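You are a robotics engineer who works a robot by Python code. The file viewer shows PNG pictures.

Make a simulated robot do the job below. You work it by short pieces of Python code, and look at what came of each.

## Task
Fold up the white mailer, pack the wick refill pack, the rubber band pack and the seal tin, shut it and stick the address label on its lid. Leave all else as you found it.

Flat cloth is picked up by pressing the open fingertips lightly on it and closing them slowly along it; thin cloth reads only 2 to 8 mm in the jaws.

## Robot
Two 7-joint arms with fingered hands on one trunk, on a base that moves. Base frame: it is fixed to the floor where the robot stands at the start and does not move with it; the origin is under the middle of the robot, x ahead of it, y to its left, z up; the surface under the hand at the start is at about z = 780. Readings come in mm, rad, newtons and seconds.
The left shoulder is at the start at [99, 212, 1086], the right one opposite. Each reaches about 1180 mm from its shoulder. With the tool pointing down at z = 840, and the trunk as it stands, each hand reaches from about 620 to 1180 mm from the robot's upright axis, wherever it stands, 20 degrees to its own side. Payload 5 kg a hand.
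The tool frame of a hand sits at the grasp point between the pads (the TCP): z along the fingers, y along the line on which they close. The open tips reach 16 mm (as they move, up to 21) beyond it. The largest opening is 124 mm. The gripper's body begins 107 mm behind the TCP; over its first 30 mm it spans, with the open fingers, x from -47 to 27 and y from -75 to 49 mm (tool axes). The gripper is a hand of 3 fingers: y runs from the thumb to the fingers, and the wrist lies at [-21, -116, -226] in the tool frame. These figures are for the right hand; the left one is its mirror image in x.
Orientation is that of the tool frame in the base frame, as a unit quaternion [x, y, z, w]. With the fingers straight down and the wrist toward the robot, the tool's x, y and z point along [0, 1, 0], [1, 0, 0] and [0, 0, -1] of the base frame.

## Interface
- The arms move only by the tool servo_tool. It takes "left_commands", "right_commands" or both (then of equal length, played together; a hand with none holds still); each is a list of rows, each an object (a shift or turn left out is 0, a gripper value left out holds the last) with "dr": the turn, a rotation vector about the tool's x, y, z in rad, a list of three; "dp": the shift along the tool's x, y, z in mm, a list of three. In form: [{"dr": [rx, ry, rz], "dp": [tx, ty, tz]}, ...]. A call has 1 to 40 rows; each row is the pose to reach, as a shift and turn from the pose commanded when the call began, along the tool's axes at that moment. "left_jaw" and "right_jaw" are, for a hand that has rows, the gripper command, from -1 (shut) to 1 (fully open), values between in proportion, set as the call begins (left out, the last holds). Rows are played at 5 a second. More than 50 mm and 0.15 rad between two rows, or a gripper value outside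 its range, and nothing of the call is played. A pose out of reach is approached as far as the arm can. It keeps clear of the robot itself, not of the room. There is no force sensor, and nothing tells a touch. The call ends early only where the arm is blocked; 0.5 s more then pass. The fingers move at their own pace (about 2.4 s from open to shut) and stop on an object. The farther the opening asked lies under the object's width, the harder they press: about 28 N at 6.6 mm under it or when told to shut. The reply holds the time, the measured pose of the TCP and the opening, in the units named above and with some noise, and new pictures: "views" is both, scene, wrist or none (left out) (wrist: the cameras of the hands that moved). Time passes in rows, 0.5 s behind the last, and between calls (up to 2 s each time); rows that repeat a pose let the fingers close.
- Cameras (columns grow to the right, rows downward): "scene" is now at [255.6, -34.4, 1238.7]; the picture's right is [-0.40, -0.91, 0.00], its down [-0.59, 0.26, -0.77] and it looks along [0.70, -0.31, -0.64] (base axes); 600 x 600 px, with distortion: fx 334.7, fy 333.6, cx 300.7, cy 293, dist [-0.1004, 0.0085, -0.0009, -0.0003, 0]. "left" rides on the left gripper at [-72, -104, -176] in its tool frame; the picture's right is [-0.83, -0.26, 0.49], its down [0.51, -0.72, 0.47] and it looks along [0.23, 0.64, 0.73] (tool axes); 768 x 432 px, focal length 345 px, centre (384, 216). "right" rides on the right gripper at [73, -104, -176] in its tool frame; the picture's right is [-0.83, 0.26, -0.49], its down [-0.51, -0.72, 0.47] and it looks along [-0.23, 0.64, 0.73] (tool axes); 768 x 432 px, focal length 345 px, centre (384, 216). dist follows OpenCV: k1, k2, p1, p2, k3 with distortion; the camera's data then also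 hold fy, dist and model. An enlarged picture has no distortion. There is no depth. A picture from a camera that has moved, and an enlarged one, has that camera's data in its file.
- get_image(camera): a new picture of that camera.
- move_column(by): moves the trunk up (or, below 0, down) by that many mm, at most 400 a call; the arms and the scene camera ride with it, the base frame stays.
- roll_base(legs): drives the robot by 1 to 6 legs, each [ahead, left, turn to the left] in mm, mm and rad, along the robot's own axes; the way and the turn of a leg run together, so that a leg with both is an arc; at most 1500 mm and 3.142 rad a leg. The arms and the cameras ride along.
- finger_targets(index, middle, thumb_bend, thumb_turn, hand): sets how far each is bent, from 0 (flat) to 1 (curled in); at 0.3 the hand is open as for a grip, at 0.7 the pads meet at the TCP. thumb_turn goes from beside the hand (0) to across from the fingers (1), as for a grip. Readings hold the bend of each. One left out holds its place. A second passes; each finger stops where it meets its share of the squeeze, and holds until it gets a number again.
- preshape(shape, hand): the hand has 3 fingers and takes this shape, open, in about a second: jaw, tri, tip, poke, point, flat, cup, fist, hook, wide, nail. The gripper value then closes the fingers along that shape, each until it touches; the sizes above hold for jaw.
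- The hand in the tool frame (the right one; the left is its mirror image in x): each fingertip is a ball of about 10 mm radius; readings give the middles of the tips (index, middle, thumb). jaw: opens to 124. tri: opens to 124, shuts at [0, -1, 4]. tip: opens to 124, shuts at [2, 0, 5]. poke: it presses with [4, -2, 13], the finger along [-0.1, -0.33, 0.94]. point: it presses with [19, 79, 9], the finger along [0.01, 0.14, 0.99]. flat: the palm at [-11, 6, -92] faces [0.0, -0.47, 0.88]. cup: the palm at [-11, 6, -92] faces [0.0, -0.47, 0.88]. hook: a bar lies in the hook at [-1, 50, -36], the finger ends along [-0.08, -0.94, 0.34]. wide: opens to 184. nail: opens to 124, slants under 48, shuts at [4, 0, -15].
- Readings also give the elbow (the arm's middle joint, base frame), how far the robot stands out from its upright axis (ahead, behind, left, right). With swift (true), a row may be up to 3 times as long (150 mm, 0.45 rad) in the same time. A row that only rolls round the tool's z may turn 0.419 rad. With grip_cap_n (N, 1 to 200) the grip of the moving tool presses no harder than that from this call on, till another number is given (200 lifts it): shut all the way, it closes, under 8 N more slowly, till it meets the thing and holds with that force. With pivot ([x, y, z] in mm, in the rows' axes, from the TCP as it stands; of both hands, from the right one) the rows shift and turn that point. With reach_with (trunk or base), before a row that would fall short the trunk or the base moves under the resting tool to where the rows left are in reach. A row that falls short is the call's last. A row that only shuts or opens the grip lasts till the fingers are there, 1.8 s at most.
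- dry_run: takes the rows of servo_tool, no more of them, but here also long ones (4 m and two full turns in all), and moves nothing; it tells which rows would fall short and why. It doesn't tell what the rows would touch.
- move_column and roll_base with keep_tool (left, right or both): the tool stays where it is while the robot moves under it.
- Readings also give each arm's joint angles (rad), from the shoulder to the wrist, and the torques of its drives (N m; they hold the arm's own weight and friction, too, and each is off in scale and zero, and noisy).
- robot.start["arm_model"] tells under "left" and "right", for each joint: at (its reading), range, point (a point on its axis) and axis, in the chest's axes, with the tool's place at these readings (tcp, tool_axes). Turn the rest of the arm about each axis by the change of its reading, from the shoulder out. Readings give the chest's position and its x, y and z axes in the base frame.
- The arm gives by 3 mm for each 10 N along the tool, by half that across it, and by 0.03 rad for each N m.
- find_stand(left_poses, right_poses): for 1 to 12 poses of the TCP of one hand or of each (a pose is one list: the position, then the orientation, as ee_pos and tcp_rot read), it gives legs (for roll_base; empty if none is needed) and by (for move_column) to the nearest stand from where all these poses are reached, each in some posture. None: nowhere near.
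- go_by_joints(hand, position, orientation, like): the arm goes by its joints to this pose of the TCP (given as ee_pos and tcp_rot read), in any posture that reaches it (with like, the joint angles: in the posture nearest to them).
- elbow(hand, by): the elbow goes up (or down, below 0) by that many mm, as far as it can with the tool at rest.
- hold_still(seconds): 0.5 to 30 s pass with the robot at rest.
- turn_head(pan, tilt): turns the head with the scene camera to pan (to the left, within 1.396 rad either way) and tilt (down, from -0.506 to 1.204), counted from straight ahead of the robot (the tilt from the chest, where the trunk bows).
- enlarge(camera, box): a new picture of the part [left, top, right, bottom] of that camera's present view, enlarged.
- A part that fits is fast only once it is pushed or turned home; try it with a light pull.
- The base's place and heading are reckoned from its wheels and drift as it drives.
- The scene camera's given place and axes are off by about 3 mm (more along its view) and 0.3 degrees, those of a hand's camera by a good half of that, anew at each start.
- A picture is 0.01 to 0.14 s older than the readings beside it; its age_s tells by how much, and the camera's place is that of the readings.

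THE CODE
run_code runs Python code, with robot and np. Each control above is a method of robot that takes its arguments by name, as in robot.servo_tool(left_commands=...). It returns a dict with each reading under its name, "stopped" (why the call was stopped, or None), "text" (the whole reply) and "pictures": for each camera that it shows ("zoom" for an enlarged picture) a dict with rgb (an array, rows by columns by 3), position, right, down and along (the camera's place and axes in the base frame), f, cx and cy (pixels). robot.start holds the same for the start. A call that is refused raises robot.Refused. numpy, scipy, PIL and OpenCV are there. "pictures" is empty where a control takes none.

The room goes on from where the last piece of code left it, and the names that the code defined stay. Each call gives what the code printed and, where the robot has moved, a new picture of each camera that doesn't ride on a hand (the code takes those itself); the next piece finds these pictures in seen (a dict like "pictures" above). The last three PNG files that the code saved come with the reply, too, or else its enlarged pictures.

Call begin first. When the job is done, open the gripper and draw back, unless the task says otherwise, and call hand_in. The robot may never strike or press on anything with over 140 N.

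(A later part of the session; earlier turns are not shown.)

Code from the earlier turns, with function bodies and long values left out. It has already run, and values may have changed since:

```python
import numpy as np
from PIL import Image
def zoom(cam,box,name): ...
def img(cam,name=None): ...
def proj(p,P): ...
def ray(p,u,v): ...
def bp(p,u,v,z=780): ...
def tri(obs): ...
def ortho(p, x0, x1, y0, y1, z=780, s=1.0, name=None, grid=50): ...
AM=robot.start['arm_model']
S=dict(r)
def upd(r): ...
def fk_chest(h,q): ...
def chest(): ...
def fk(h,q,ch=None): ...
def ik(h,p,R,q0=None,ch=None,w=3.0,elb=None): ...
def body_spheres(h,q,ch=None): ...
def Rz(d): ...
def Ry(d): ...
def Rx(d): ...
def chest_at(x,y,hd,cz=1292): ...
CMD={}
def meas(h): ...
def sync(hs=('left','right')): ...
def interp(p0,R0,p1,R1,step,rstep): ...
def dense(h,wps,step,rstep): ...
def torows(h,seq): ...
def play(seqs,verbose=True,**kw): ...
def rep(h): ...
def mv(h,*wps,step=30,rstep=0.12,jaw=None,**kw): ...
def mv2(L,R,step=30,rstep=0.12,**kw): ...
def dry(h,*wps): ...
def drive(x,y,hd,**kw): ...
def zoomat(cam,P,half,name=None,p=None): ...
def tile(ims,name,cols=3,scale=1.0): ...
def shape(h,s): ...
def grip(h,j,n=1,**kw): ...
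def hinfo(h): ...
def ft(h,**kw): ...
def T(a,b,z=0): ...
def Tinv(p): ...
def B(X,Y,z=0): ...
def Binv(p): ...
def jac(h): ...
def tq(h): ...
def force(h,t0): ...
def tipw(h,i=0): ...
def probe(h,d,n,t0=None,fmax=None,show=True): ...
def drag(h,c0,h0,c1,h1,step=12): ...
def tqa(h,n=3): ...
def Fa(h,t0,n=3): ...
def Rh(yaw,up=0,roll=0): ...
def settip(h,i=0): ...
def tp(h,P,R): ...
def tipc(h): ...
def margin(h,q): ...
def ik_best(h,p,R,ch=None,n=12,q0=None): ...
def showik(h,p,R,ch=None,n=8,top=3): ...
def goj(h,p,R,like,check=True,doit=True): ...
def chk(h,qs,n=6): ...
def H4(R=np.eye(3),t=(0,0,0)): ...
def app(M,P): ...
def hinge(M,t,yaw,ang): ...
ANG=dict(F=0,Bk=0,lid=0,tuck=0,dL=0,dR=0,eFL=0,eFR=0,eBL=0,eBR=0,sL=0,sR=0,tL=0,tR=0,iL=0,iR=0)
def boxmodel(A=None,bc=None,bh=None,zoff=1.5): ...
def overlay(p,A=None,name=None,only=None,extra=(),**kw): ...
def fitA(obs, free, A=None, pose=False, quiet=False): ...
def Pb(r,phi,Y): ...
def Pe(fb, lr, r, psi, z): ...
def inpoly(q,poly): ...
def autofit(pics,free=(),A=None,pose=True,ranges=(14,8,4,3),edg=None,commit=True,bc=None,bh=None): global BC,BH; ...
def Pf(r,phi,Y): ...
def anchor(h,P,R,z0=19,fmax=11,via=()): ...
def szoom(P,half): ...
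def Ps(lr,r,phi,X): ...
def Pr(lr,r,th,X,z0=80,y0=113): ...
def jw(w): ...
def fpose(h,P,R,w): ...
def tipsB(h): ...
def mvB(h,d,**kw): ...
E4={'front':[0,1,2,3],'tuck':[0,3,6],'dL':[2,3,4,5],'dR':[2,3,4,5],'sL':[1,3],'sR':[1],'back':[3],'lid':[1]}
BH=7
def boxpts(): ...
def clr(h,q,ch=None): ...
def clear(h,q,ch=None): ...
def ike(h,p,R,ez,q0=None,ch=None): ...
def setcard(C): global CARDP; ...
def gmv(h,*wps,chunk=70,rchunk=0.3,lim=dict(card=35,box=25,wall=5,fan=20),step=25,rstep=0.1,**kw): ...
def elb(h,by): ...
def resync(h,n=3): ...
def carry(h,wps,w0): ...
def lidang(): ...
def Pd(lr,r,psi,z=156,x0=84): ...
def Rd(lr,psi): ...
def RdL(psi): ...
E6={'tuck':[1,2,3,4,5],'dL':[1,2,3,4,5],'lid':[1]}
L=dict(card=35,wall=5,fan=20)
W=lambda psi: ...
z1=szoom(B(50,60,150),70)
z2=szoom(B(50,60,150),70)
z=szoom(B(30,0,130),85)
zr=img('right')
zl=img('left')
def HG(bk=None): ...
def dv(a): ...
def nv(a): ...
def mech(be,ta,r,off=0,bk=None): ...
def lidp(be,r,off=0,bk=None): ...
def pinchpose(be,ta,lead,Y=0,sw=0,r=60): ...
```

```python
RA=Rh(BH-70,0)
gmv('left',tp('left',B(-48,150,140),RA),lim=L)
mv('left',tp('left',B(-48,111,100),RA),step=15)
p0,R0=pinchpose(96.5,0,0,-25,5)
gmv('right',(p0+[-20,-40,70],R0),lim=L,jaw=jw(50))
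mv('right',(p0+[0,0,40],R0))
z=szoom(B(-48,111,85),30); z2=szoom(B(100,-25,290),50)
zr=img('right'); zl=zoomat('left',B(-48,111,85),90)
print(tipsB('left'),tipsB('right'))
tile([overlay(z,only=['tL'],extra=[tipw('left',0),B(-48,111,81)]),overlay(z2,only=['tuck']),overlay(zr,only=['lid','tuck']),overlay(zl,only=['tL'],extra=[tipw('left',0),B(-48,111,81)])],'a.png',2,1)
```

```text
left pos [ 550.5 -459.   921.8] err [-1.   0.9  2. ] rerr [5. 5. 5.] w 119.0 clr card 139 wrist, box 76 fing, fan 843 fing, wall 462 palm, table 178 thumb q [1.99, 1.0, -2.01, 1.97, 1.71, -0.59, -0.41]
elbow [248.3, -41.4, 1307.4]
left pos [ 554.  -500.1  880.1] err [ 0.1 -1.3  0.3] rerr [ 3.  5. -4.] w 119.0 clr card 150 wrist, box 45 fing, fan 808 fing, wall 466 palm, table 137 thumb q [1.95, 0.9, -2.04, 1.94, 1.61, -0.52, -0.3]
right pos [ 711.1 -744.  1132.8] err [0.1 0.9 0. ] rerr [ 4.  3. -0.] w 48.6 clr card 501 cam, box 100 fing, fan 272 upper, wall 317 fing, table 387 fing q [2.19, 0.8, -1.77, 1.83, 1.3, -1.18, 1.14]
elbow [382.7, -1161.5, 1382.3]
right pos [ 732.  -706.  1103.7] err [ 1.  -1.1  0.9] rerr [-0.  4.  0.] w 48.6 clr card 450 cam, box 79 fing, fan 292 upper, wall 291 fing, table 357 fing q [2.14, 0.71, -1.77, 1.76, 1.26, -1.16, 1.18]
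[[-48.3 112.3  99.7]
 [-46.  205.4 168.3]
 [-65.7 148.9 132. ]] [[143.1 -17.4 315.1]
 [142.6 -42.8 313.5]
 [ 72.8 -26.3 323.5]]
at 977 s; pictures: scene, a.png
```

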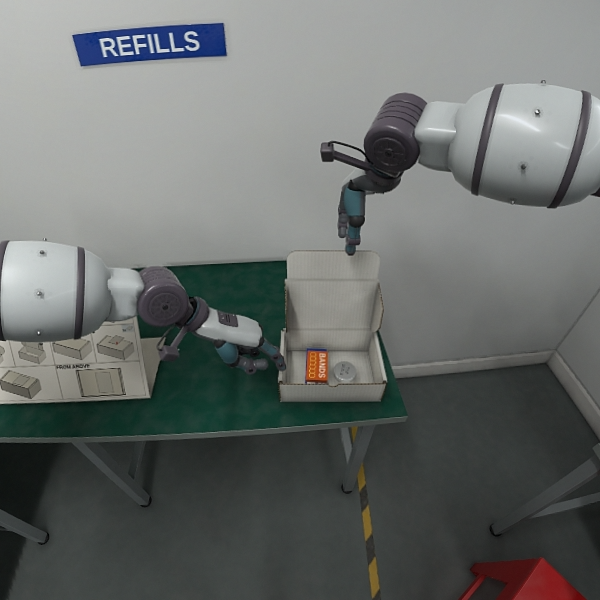

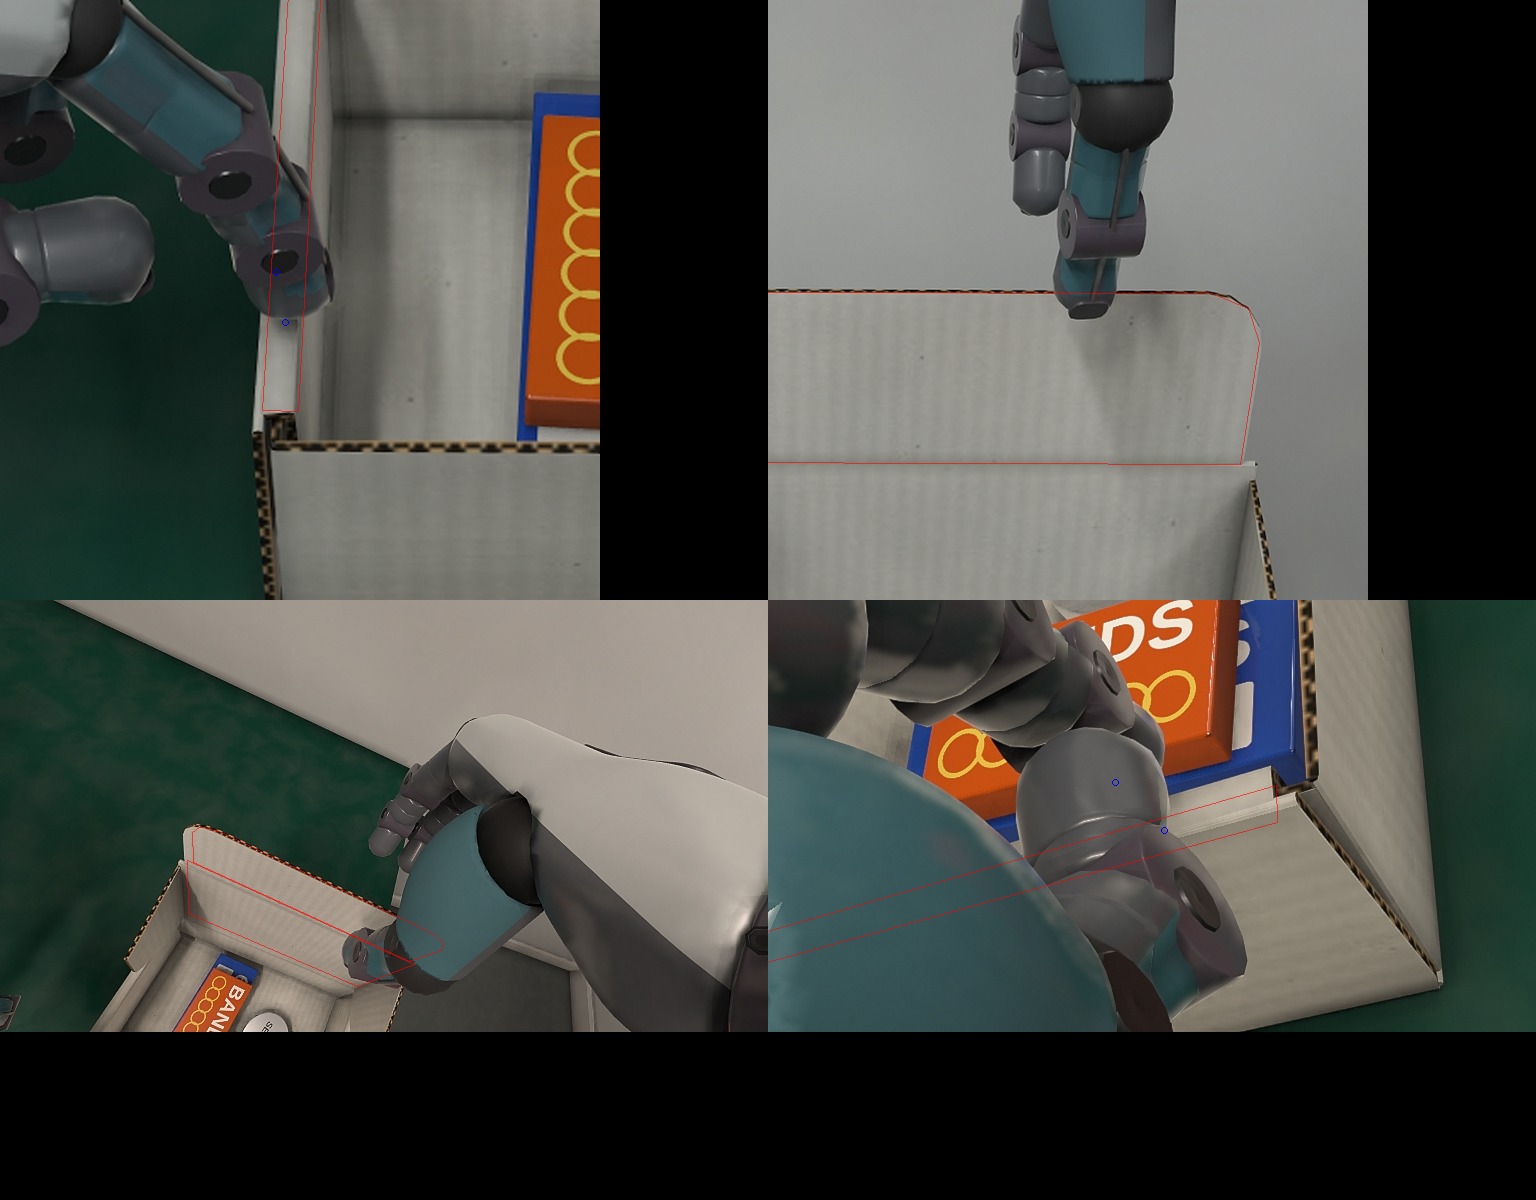

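```python
t0L=tqa('left',3)
mvB('left',[0,0,-5],step=5,verbose=False)
probe('left',[0,0,-2],7,t0=t0L,fmax=9)
print(tipsB('left'))
t0R=tqa('right',3)
mv('right',(p0,R0),step=12)
grip('right',jw(25),2); grip('right',jw(12),2); grip('right',-1,3)
print(S['right_gripper_width'],tipsB('right'),Fa('right',t0R))
z=szoom(B(30,0,150),90); zr=img('right'); zl=img('left')
tile([overlay(z,only=['tuck','front']),overlay(zr,only=['lid','tuck']),overlay(zl,only=['lid','tuck'])],'a.png',2,1)
```

```text
[ 553.9 -498.8  872.8] [-0.5 -0.3  0.8] F [-0.4  0.3  0.7] tips z [873.3 941.9 905.6] 119.0
[ 553.9 -498.8  870.8] [-1.  -1.3 -0.4] F [ 0.2 -0.1 -0. ] tips z [870.1 938.7 902.4] 119.0
[ 553.9 -498.8  868.8] [-0.7 -0.6  2.2] F [-0.1 -0.4  1.6] tips z [871.1 939.3 903.1] 119.0
[ 553.9 -498.8  866.8] [-0.  -1.2  1.8] F [-0.2 -0.3  4.2] tips z [869.1 936.8 900.9] 0.3
[ 553.9 -498.8  864.8] [-0.3  0.3  3.8] F [-0.1  1.   7.9] tips z [869.8 936.7 901.2] 0.3
[ 553.9 -498.8  862.8] [-0.1 -1.1  3.3] F [ 0.7 -0.6  9.3] tips z [867.8 934.1 899. ] 0.3
[[-48.1 109.3  87.8]
 [-46.6 205.5 154.1]
 [-66.  148.2 119. ]]
right pos [ 731.1 -704.4 1063.9] err [0.1 0.5 1.1] rerr [ 1. -3. -0.] w 48.6 clr card 428 cam, box 45 fing, fan 282 upper, wall 292 fing, table 316 fing q [2.08, 0.71, -1.79, 1.76, 1.2, -1.12, 1.21]
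0.1 [[115.7 -15.6 279.5]
 [115.2 -38.7 276.5]
 [ 98.9 -24.3 282.1]] [ 0.6  0.3 -1.1]
at 991 s; pictures: scene, a.png
```

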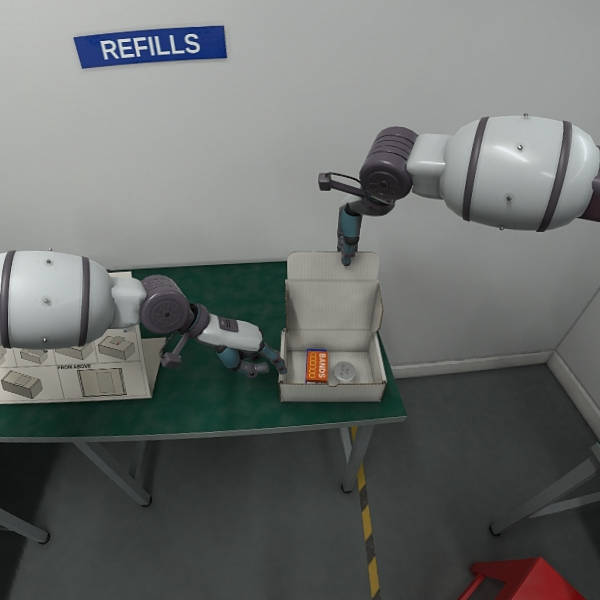

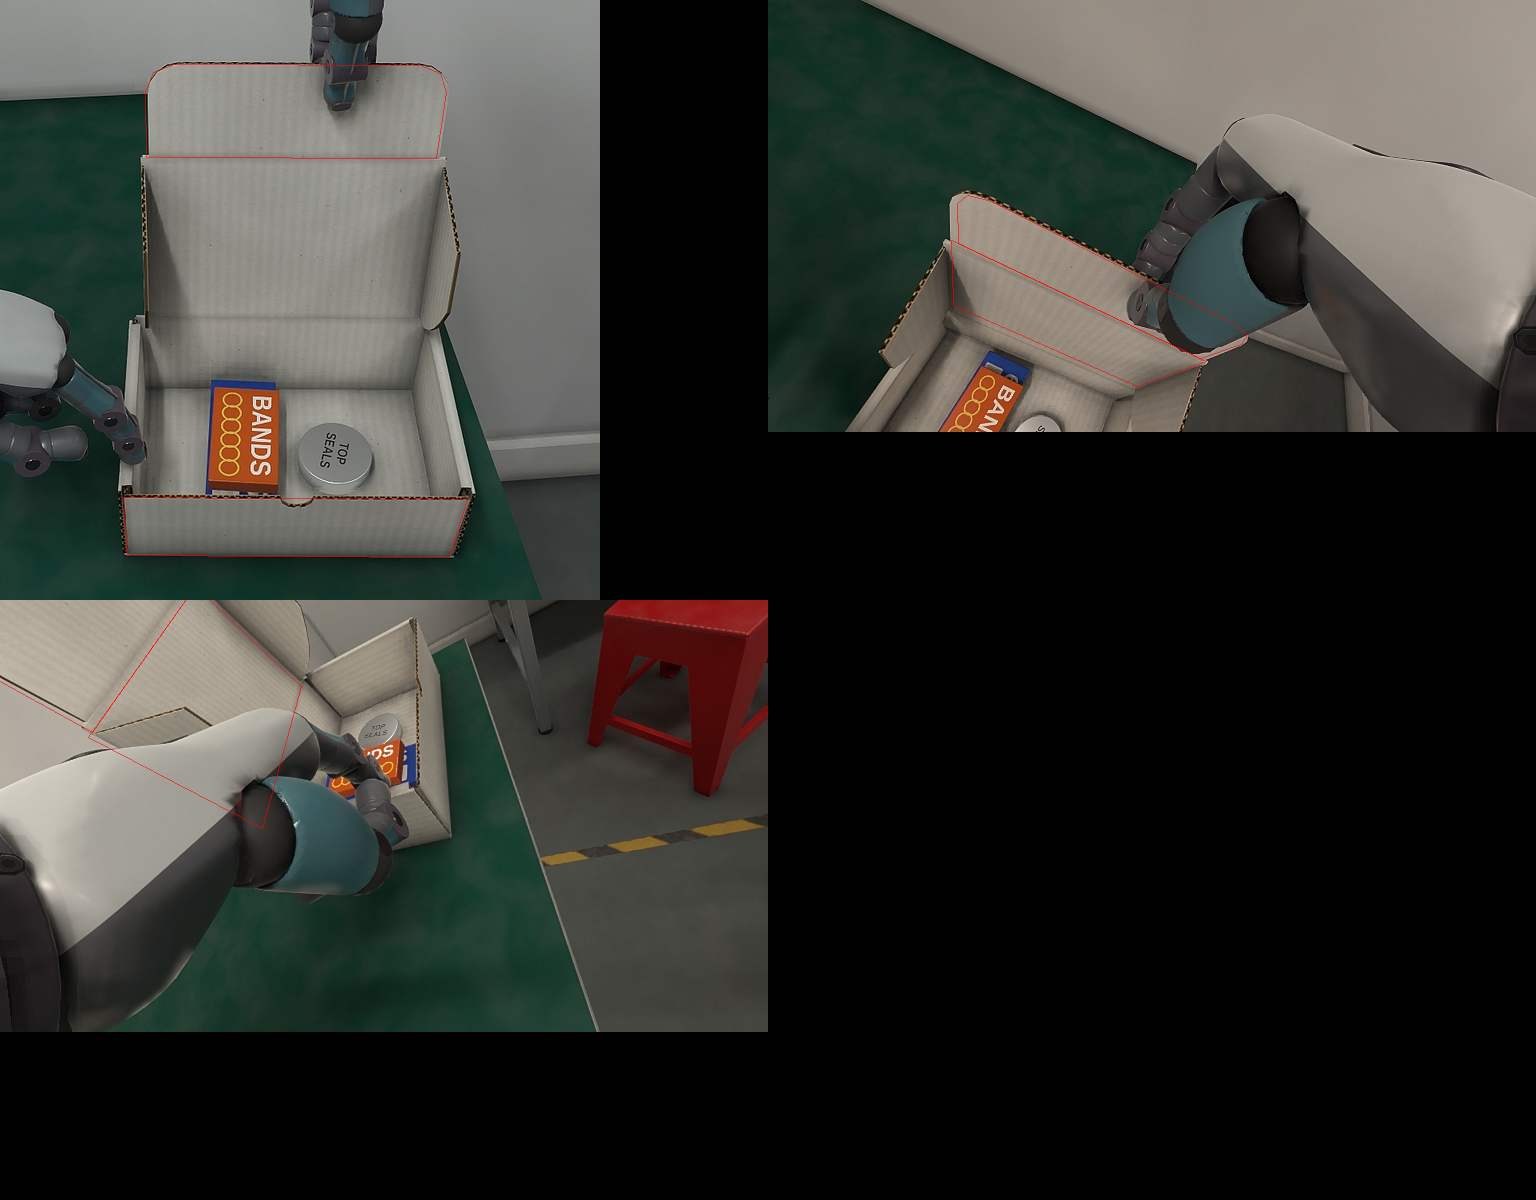

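```python
PP=lambda be,ta,ld: pinchpose(be,ta,ld,-25,5)
for k in [(96.5,2,8),(96.5,8,14),(96.5,16,14),(96,26,12),(95.5,36,10),(95,45,8)]:
    mv('right',PP(*k),step=6,rstep=0.06,verbose=False)
    print(k,S['right_gripper_width'],(meas('right')[0]-CMD['right'][0]).round(1),tipsB('left')[0])
z=szoom(B(30,0,150),90); zr=img('right'); zl=img('left')
A={'lid':96.5-95,'tuck':45}
autofit([z,zr,zl],['lid','tuck'],A=A,pose=False,edg={'tuck':[0,1,2,3,4,5,6],'dL':[3,4,5],'dR':[3,4,5],'lid':[1]},commit=False)
tile([overlay(z,A,only=['tuck','front']),overlay(zr,A,only=['lid','tuck']),overlay(zl,A,only=['lid','tuck'])],'a.png',2,1)
```

```text
(96.5, 2, 8) 0.1 [0.3 0.2 0.7] [-48.5 109.2  88.5]
(96.5, 8, 14) 0.1 [0.5 0.1 0.8] [-48.9 109.2  89. ]
(96.5, 16, 14) 0.1 [-0.1  1.6 -0.4] [-49.6 109.5  88.1]
(96, 26, 12) 0.1 [-1.   0.2  2.6] [-46.9 110.5  89.2]
(95.5, 36, 10) 0.1 [-1.2 -1.3  3.6] [-49.  109.1  88.1]
(95, 45, 8) 0.1 [-2.  -1.2  4.9] [-49.1 109.2  87.7]
fit {'lid': 6.6, 'tuck': 27.8}  n 152 med 0.51
at 997 s; pictures: scene, a.png
```

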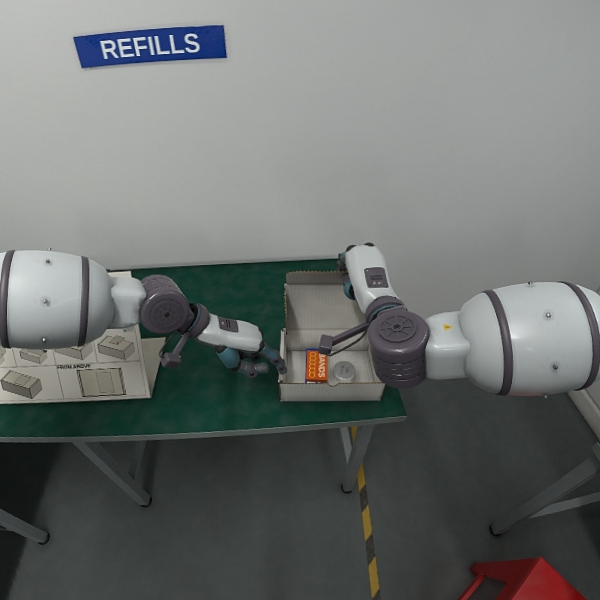

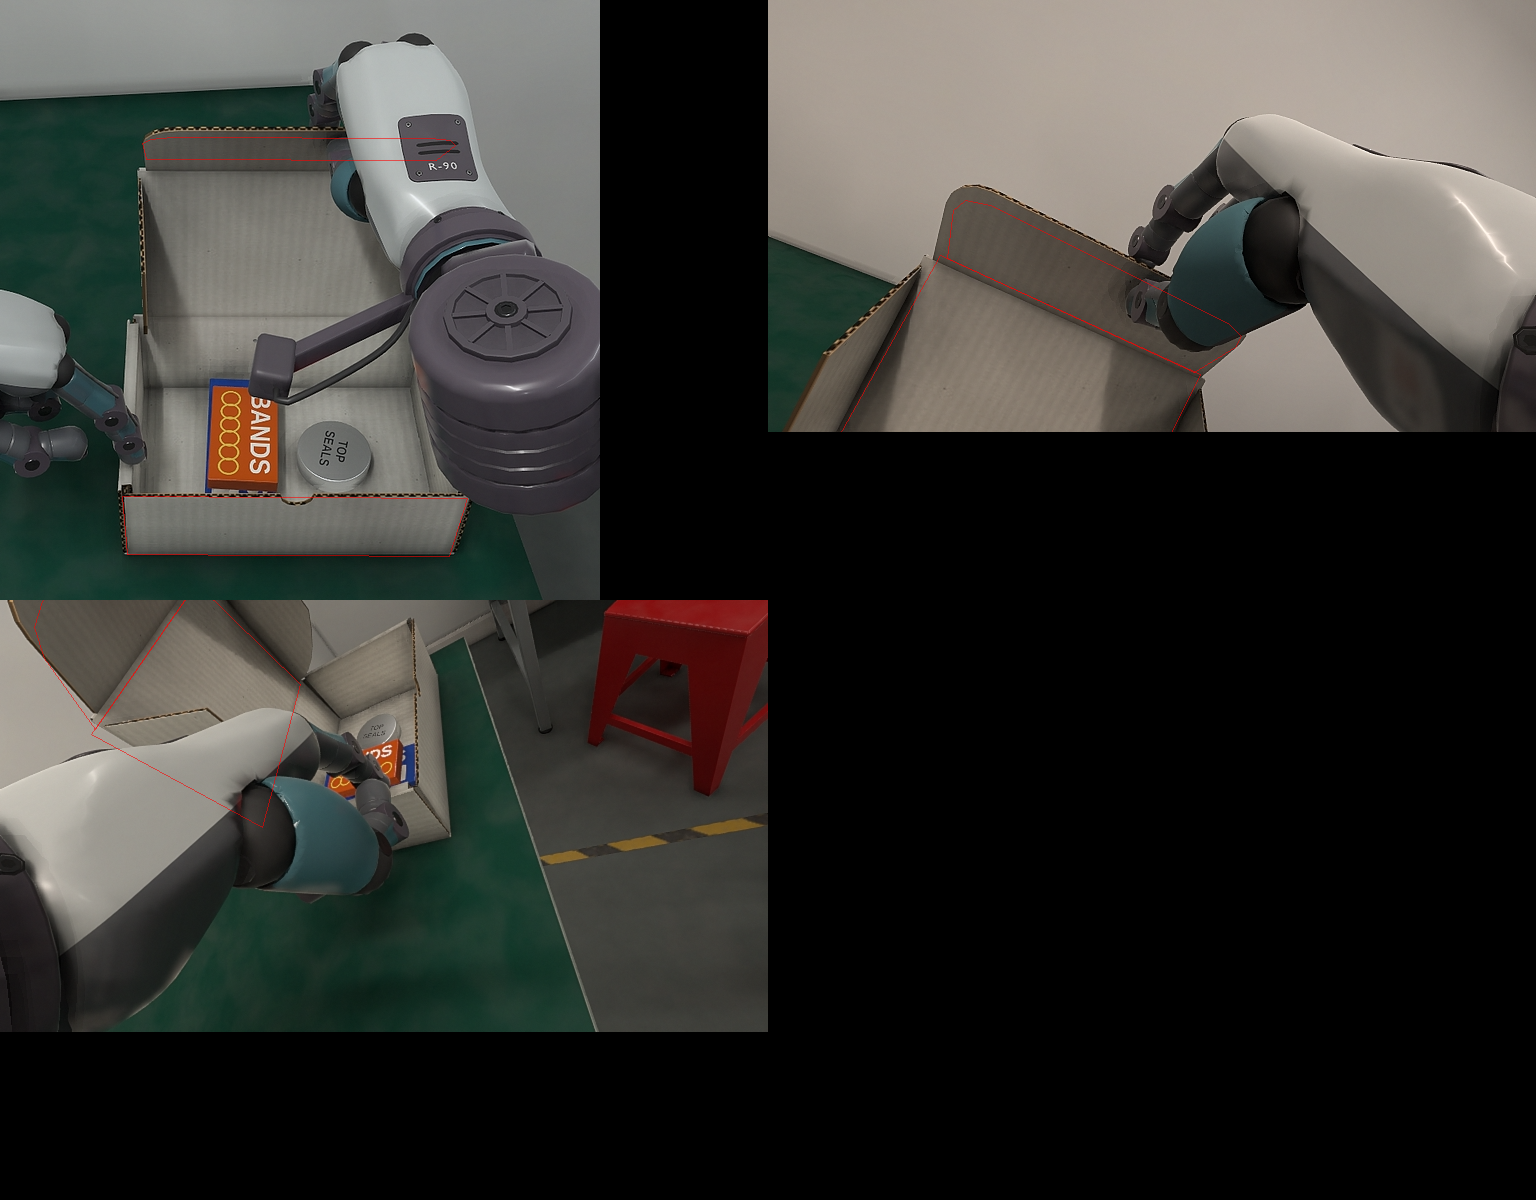

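```python
ET={'tuck':[0,1,2,3,4,5,6],'dL':[3,4,5],'dR':[3,4,5],'lid':[1]}
for k in [(96,54,2),(96,62,-3),(96,70,-7),(95,78,-11)]:
    mv('right',PP(*k),step=6,rstep=0.06,verbose=False)
    print(k,S['right_gripper_width'],(meas('right')[0]-CMD['right'][0]).round(1),tipsB('left')[0])
z=szoom(B(30,0,150),90); zr=img('right'); zl=img('left')
A={'lid':4,'tuck':70}
a,_=autofit([z,zr,zl],['lid','tuck'],A=A,pose=False,edg=ET,commit=False)
tile([overlay(z,a,only=['tuck','front']),overlay(zr,a,only=['lid','tuck']),overlay(zl,a,only=['lid','tuck'])],'a.png',2,1)
rep('right')
```

```text
(96, 54, 2) 0.1 [-1.2  0.3  4.4] [-48.5 111.2  88.1]
(96, 62, -3) 0.1 [-2.   1.5  3.9] [-47.8 110.7  89.8]
(96, 70, -7) 0.1 [-2.   2.   4.2] [-49.1 110.1  89.2]
(95, 78, -11) 0.1 [-1.2 -0.2  3.7] [-48.9 110.2  88.8]
fit {'lid': 2.5, 'tuck': 73.1}  n 157 med 1.22
right pos [ 657.7 -709.5 1022.4] err [-1.2 -0.2  3.7] rerr [-5. -5.  6.] w 0.1 clr card 417 cam, box 84 thumb, fan 156 upper, wall 463 fing, table 188 fore q [1.68, 0.82, -1.98, 2.17, -0.72, -1.48, 2.0]
at 1001 s; pictures: scene, a.png
```

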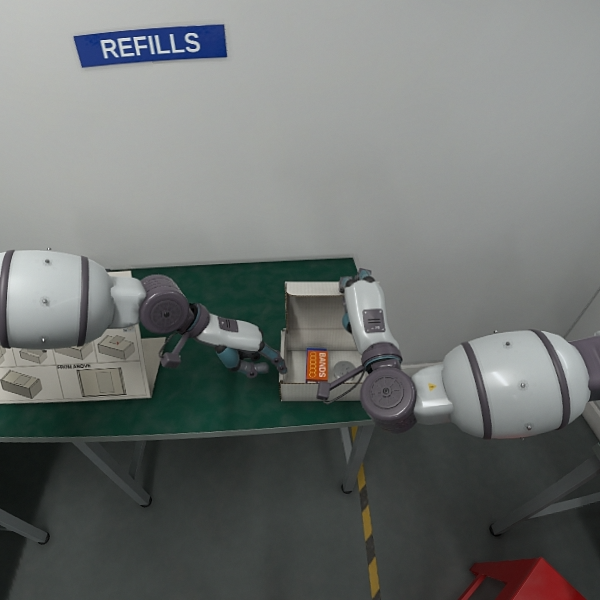

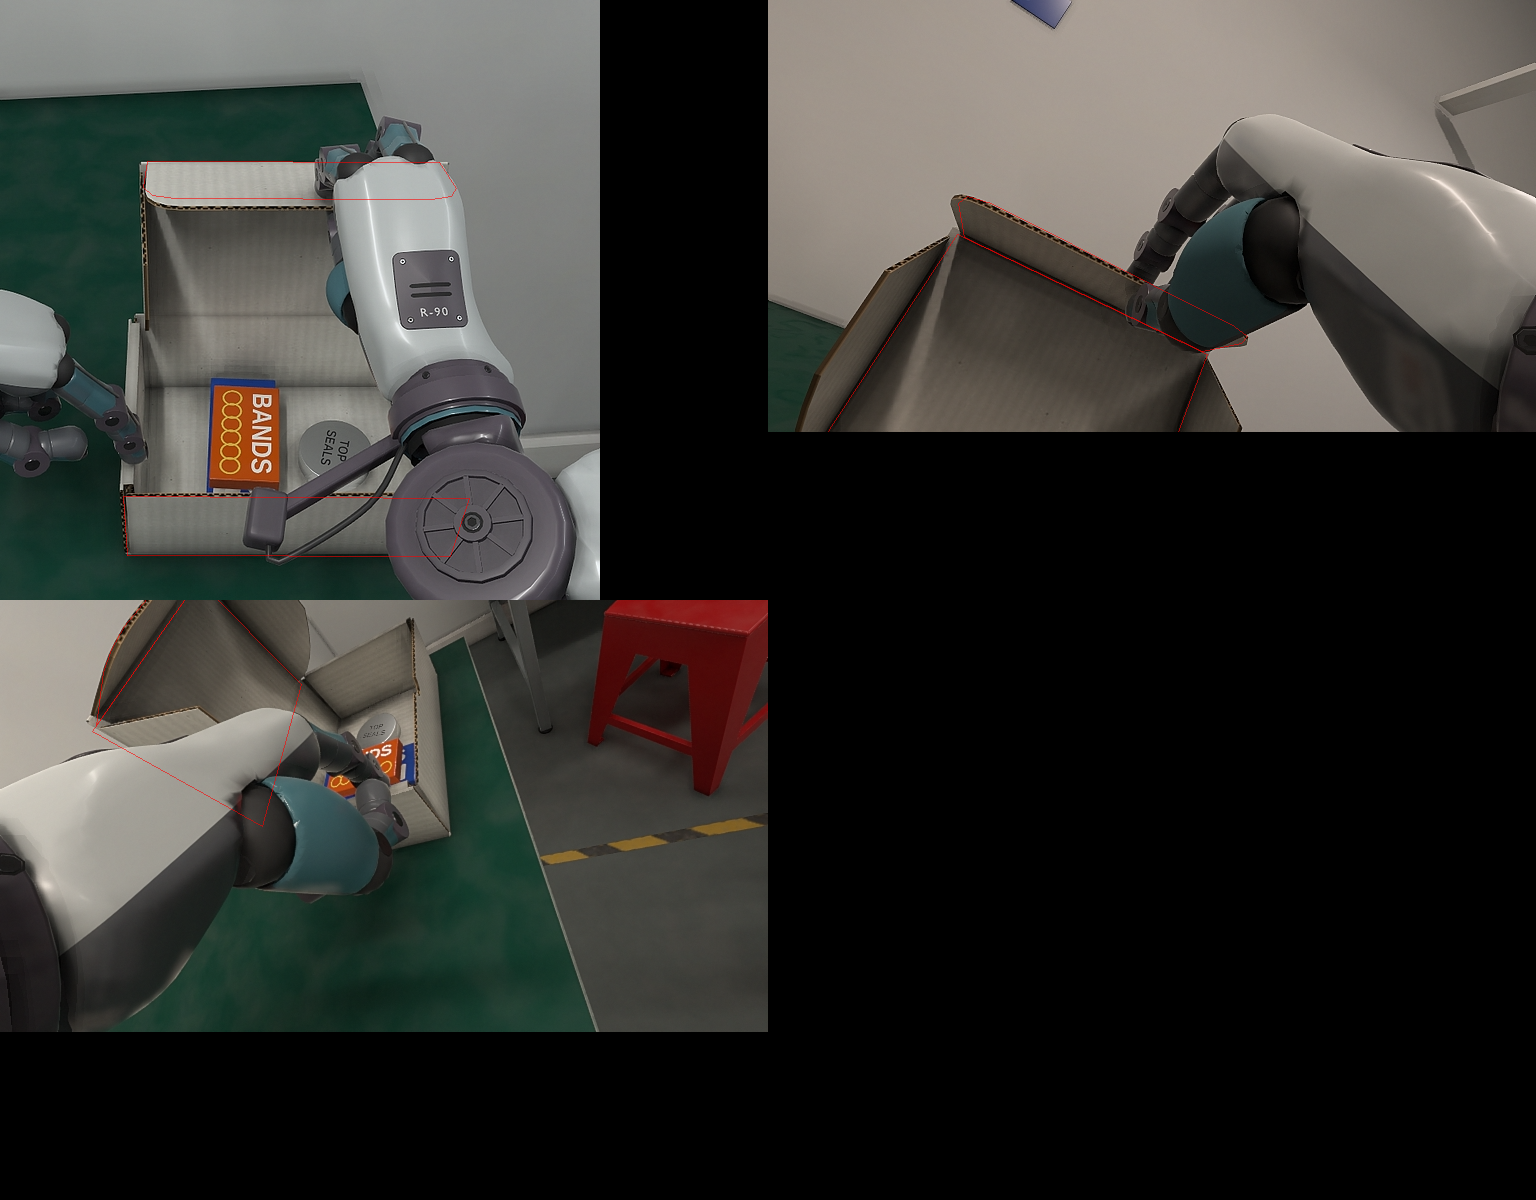

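```python
for k in [(95,86,-14),(94.5,93,-16),(94,100,-18)]:
    mv('right',PP(*k),step=6,rstep=0.06,verbose=False)
    print(k,S['right_gripper_width'],(meas('right')[0]-CMD['right'][0]).round(1),tipsB('left')[0])
rep('right')
z=szoom(B(30,0,150),90); zr=img('right'); zl=img('left')
A={'lid':3,'tuck':97}
a,_=autofit([z,zr,zl],['lid','tuck'],A=A,pose=False,edg=ET,commit=False)
tile([overlay(z,a,only=['tuck','front']),overlay(zr,a,only=['lid','tuck']),overlay(zl,a,only=['lid','tuck'])],'a.png',2,1)
```

```text
(95, 86, -14) 0.1 [-1.4  1.3  5.8] [-48.9 109.6  89. ]
(94.5, 93, -16) 0.1 [-3.5  1.1  4.8] [-47.9 109.4  90.1]
(94, 100, -18) 0.1 [-2.1  2.5  5.1] [-48.8 109.8  89.4]
right pos [ 651.6 -707.2  999. ] err [-2.1  2.5  5.1] rerr [ -7. -22.   1.] w 0.1 clr card 393 cam, box 73 wrist, fan 163 upper, wall 487 fing, table 92 fore q [1.56, 0.75, -2.04, 2.0, -1.09, -1.64, 2.09]
fit {'lid': 4.3, 'tuck': 96.5}  n 191 med 1.30
at 1004 s; pictures: scene, a.png
```

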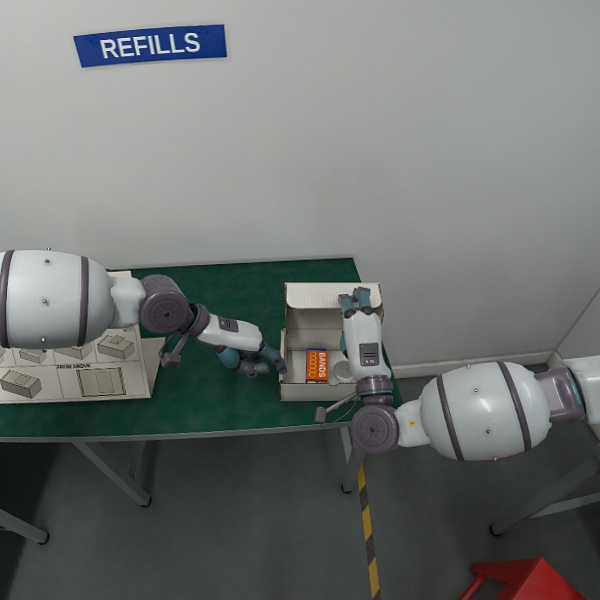

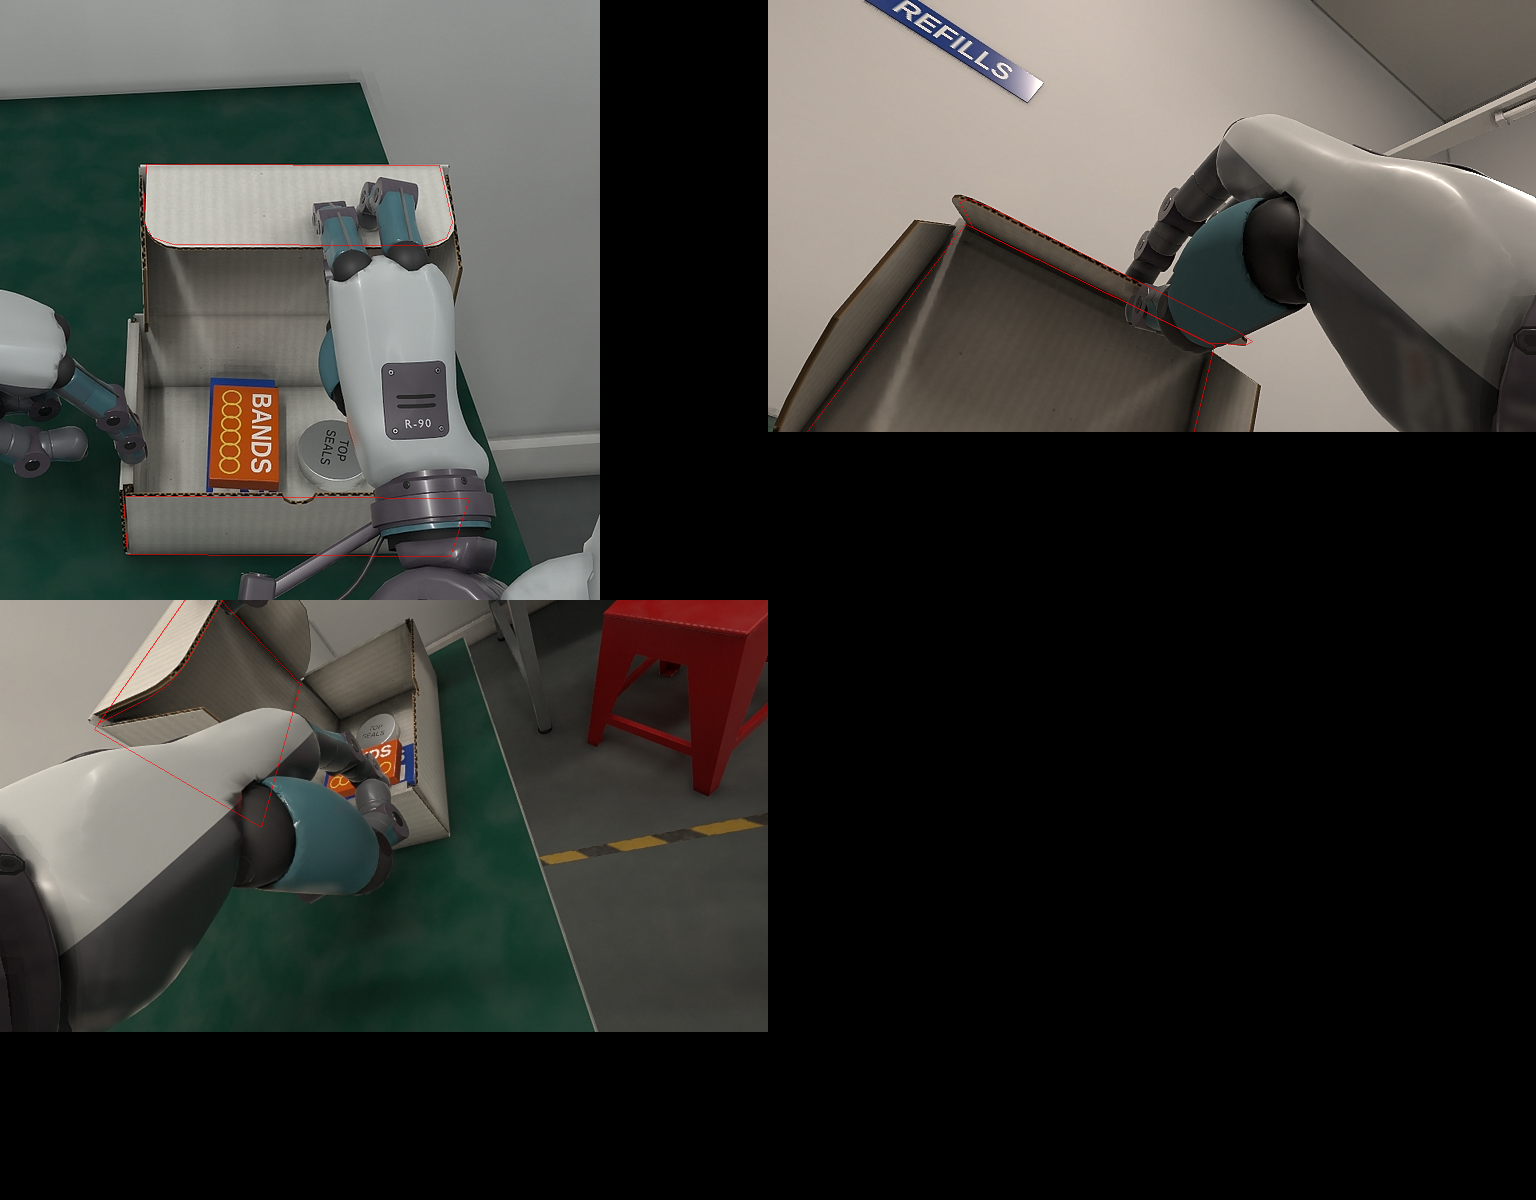

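```python
mv('right',*[PP(*k) for k in [(95,90,-12),(95,80,-8),(95.5,70,-4),(96,60,0)]],step=6,rstep=0.06)
grip('right',jw(20),2); grip('right',jw(45),2)
p,R=CMD['right']
mv('right',p-R[:,2]*50,step=12)
gmv('right',(B(-20,-110,350),Rh(BH+10,10)),lim=L)
z=szoom(B(30,0,130),85); zr=img('right'); zl=img('left')
a,_=autofit([z,zr],['lid','tuck','Bk','dL','dR'],A={'tuck':58,'lid':1},edg={**E4,**ET},ranges=(12,8,5,3))
tile([overlay(z),overlay(zr,only=['lid','tuck','d']),overlay(zl,only=['lid','tuck','d'])],'a.png',2,1)
```

```text
right pos [ 670.5 -709.6 1036.9] err [ 0.  -1.   0.2] rerr [-1. -3.  4.] w 0.1 clr card 424 cam, box 69 fing, fan 162 upper, wall 438 fing, table 225 thumb q [1.74, 0.84, -1.94, 2.2, -0.5, -1.4, 1.95]
right pos [ 630.3 -716.3 1065.7] err [-0.2 -0.8 -0.3] rerr [ 2. -2.  6.] w 41.9 clr card 453 cam, box 120 fing, fan 152 upper, wall 480 fing, table 255 thumb q [1.76, 0.89, -1.92, 2.33, -0.48, -1.46, 1.9]
right pos [ 608.4 -795.5 1129.8] err [-0.5  1.7 -0.2] rerr [0. 2. 2.] w 42.1 clr card 537 fing, box 137 fing, fan 203 upper, wall 448 fing, table 377 thumb q [2.23, 1.09, -1.85, 2.28, 0.91, -1.09, 1.23]
elbow [284.9, -1257.9, 1370.2]
fit {'lid': -13.3, 'tuck': 62.0, 'Bk': 91.8, 'dL': 91.0, 'dR': 89.1} [ 622.9 -687.8    3.8] n 456 med 0.97
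at 1013 s; pictures: scene, a.png
```

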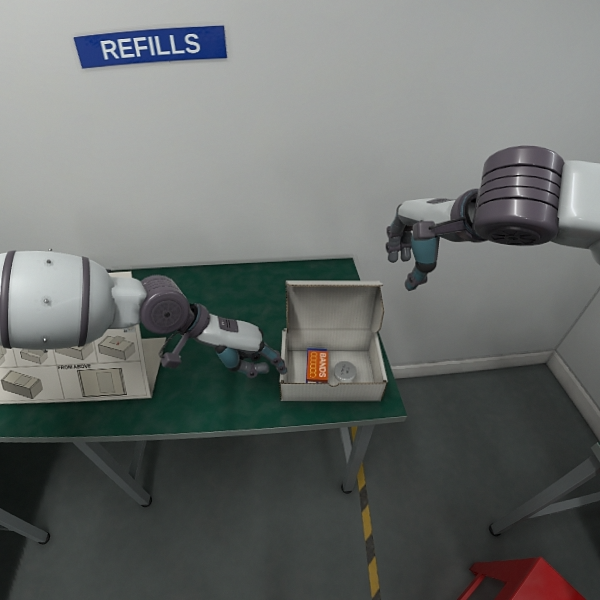

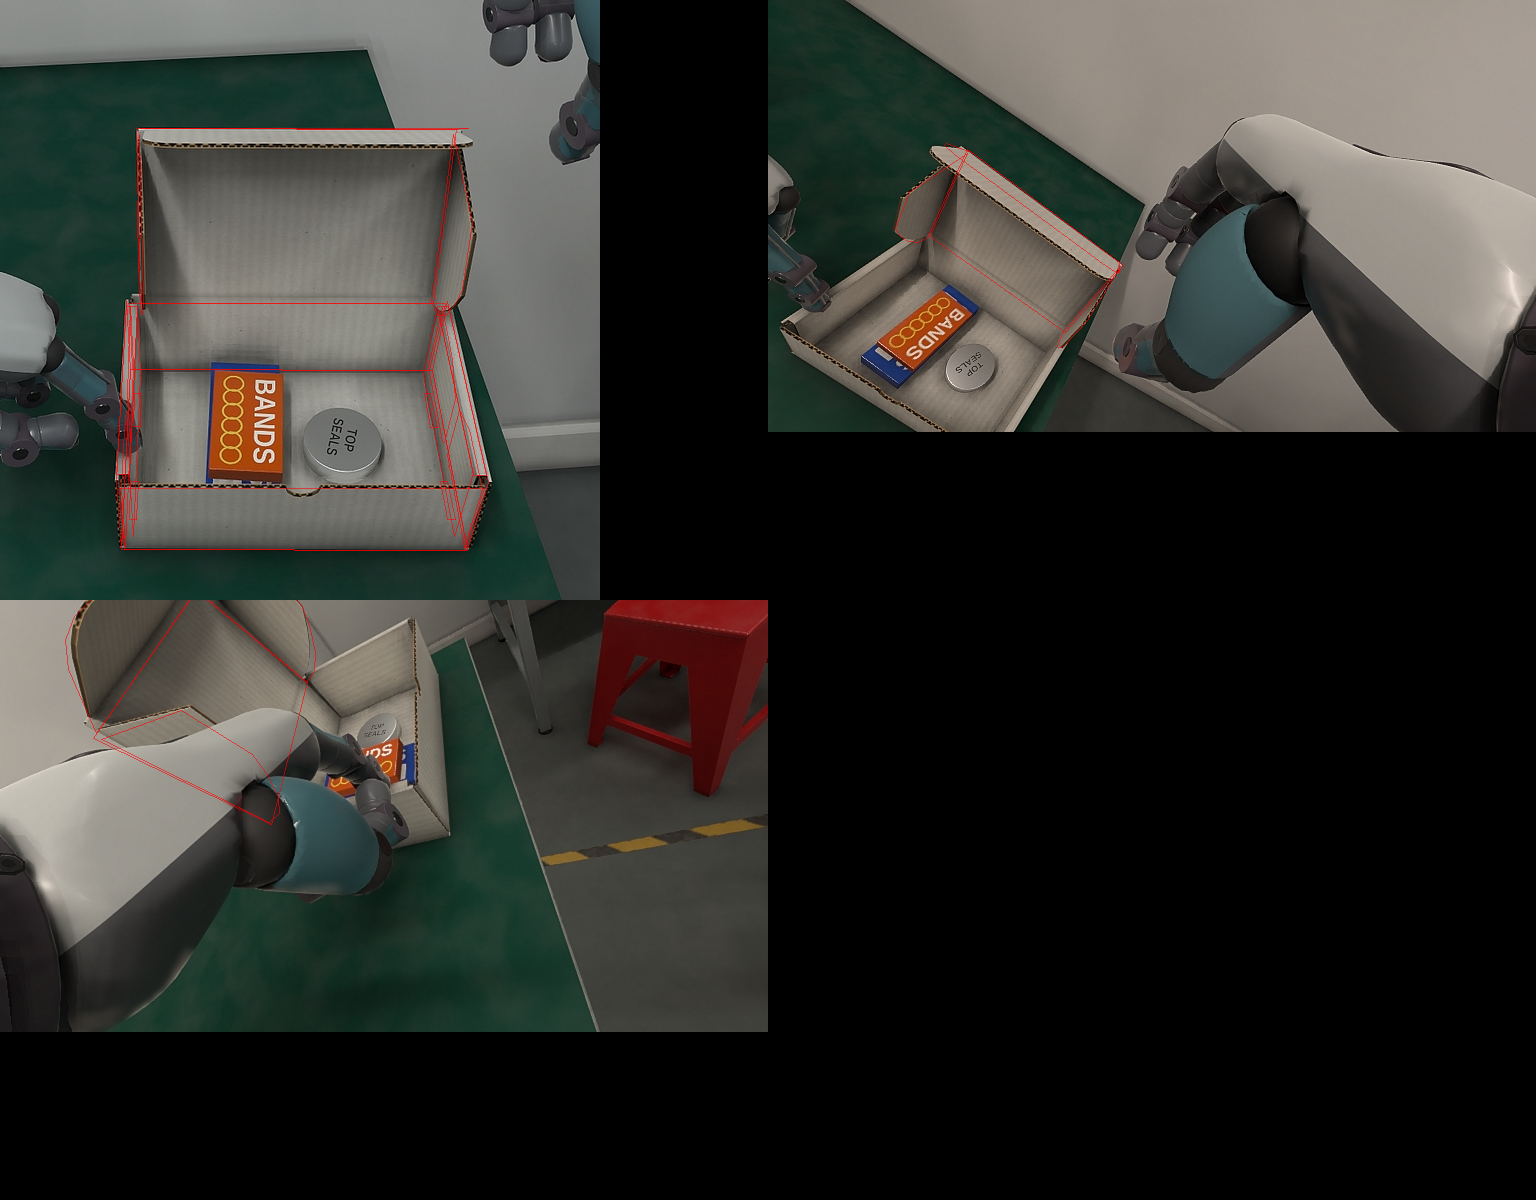

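```python
a,_=autofit([z,zr],['lid','tuck'],A={'tuck':68,'lid':1,'Bk':84},edg={**E4,**ET},ranges=(5,4,3))
BOXP=boxpts()
tile([overlay(z,only=['lid','tuck','d','front']),overlay(zr,only=['lid','tuck','d'])],'a.png',2,1)
def cradle(be,ta,rt=40,rl=100,Y=0,bk=None,ot=10.5,ol=10.5):
    t=mech(be,ta,rt,ot,bk); f=lidp(be,rl,ol,bk); d=f-t
    w=np.linalg.norm(d)-20; up=np.degrees(np.arctan2(d[1],d[0])); R=Rh(BH,up); c=(t+f)/2
    return (B(c[0],Y,c[1])-R@np.array([0,0,4.5]),R),w,up
q=np.array(S['right_joint angles'])
for be,ta in [(95,66),(75,66),(55,66),(40,80),(30,102),(20,95)]:
    (p,R),w,up=cradle(be,ta); q,e=ik('right',p,R,q,w=1)
    print(be,ta,'w %.0f up %.0f'%(w,up),np.round(q,2).tolist(),'e%.0f'%e,clear('right',q))
```

```text
fit {'lid': -0.5, 'tuck': 65.3} [ 622.7 -688.1    3.8] n 467 med 1.01
95 66 w 59 up -62 [1.8, 0.27, -1.56, 0.84, 1.74, -1.84, 0.6] e0 card 373 cam, box 41 fing, fan 410 upper, wall 196 fore, table 174 fing
75 66 w 59 up -42 [1.8, 0.53, -1.53, 1.43, 1.54, -1.59, 0.91] e0 card 362 cam, box -5 fing, fan 300 upper, wall 322 fore, table 198 fing
55 66 w 59 up -22 [1.76, 0.68, -1.54, 1.84, 1.19, -1.43, 1.18] e0 card 370 cam, box -23 fing, fan 230 upper, wall 378 fing, table 203 fing
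40 80 w 56 up -0 [1.66, 0.77, -1.59, 2.11, 0.66, -1.38, 1.45] e0 card 390 cam, box -4 fing, fan 180 upper, wall 427 fing, table 194 thumb
30 102 w 47 up 20 [1.52, 0.79, -1.69, 2.22, 0.08, -1.42, 1.64] e0 card 396 cam, box 30 fing, fan 151 upper, wall 463 fing, table 145 thumb
20 95 w 50 up 27 [1.46, 0.78, -1.74, 2.22, -0.13, -1.45, 1.71] e0 card 394 cam, box 52 thumb, fan 145 upper, wall 482 fing, table 117 thumb
at 1013 s; pictures: a.png
```

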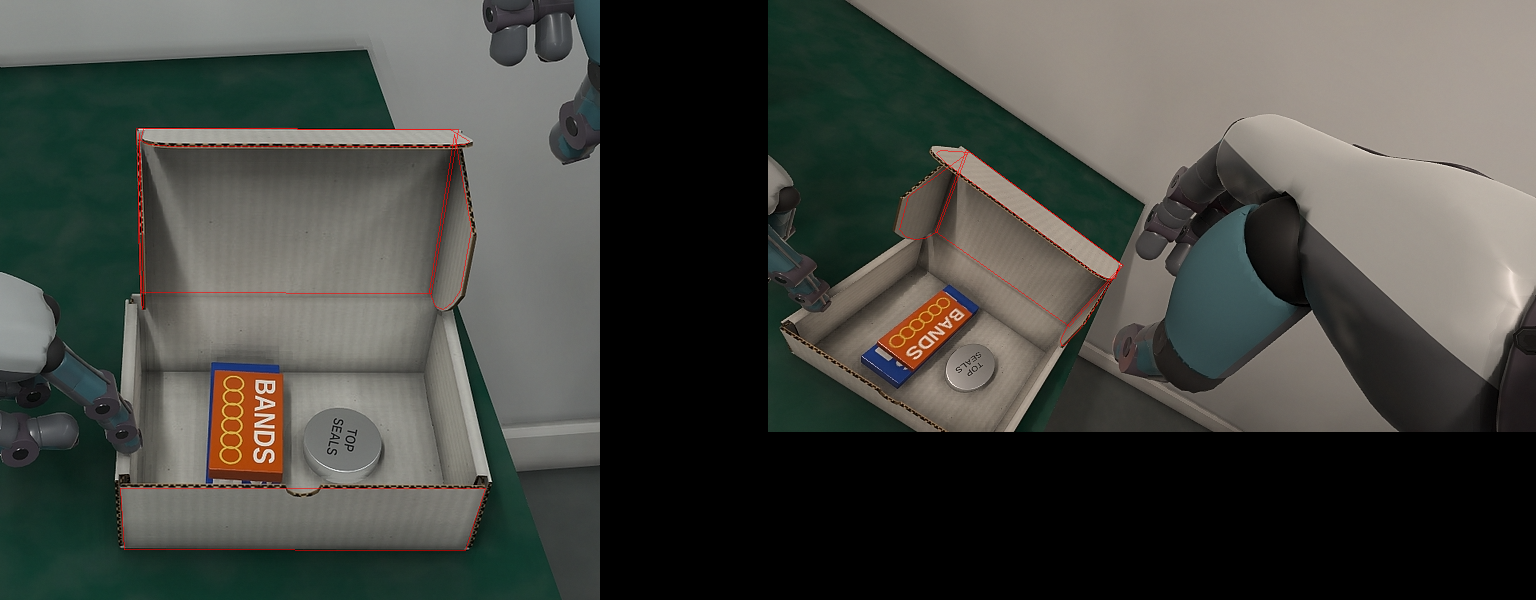

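```python
CR=lambda be,ta,**k: cradle(be,ta,**{**dict(rt=42,rl=108,Y=-5),**k})
(p,R),w,up=CR(98,66,ot=15,ol=13); print(w,up)
grip('right',jw(w+8),1)
gmv('right',(B(60,-40,370),Rh(BH,-25)),(p-R[:,2]*55,R),lim=L)
mv('right',(p,R),step=12)
(p,R),w,up=CR(96,66,ot=14); print(w,up)
grip('right',jw(w),2); print(S['right_gripper_width'],tipsB('right'))
z0=szoom(B(30,0,150),90); zr0=img('right')
mv('right',*[CR(b,66,ot=14)[0] for b in (94,90,85,80,75,70)],step=7,rstep=0.06)
z=szoom(B(30,0,130),85); zr=img('right'); zl=img('left')
A={'lid':180-84-70,'tuck':66}
tile([Image.fromarray(z0['rgb']),overlay(z,A,only=['lid','tuck','front']),overlay(zr,A,only=['lid','tuck','d']),overlay(zl,A,only=['lid','tuck','d'])],'a.png',2,1)
```

```text
58.21667550221278 -62.63736491890254
right pos [ 768.  -681.4 1026.1] err [-1.1  2.   0.2] rerr [ 3.  3. -2.] w 64.0 clr card 408 cam, box 99 fing, fan 501 upper, wall 138 fore, table 203 fing q [1.88, -0.0, -1.84, 0.25, 1.93, -1.89, 0.26]
elbow [487.5, -797.1, 1273.6]
right pos [ 720.2 -685.8 1000.6] err [-0.2  0.8 -0. ] rerr [ 1. -2.  3.] w 64.0 clr card 382 cam, box 51 fing, fan 434 upper, wall 185 fore, table 177 fing q [1.91, 0.24, -1.83, 0.79, 1.97, -1.76, 0.53]
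56.269302462028406 -61.522614590066944
56.5 [[110.6   4.7 184.1]
 [109.9 -19.3 184.7]
 [ 77.1  -3.7 254. ]]
right pos [ 651.3 -690.8  990.7] err [0.2 0.4 1.1] rerr [-2. -2.  3.] w 56.8 clr card 371 cam, box -5 fing, fan 327 upper, wall 340 fing, table 210 fing q [2.05, 0.57, -1.88, 1.59, 1.65, -1.31, 1.0]
at 1026 s; pictures: scene, a.png
```

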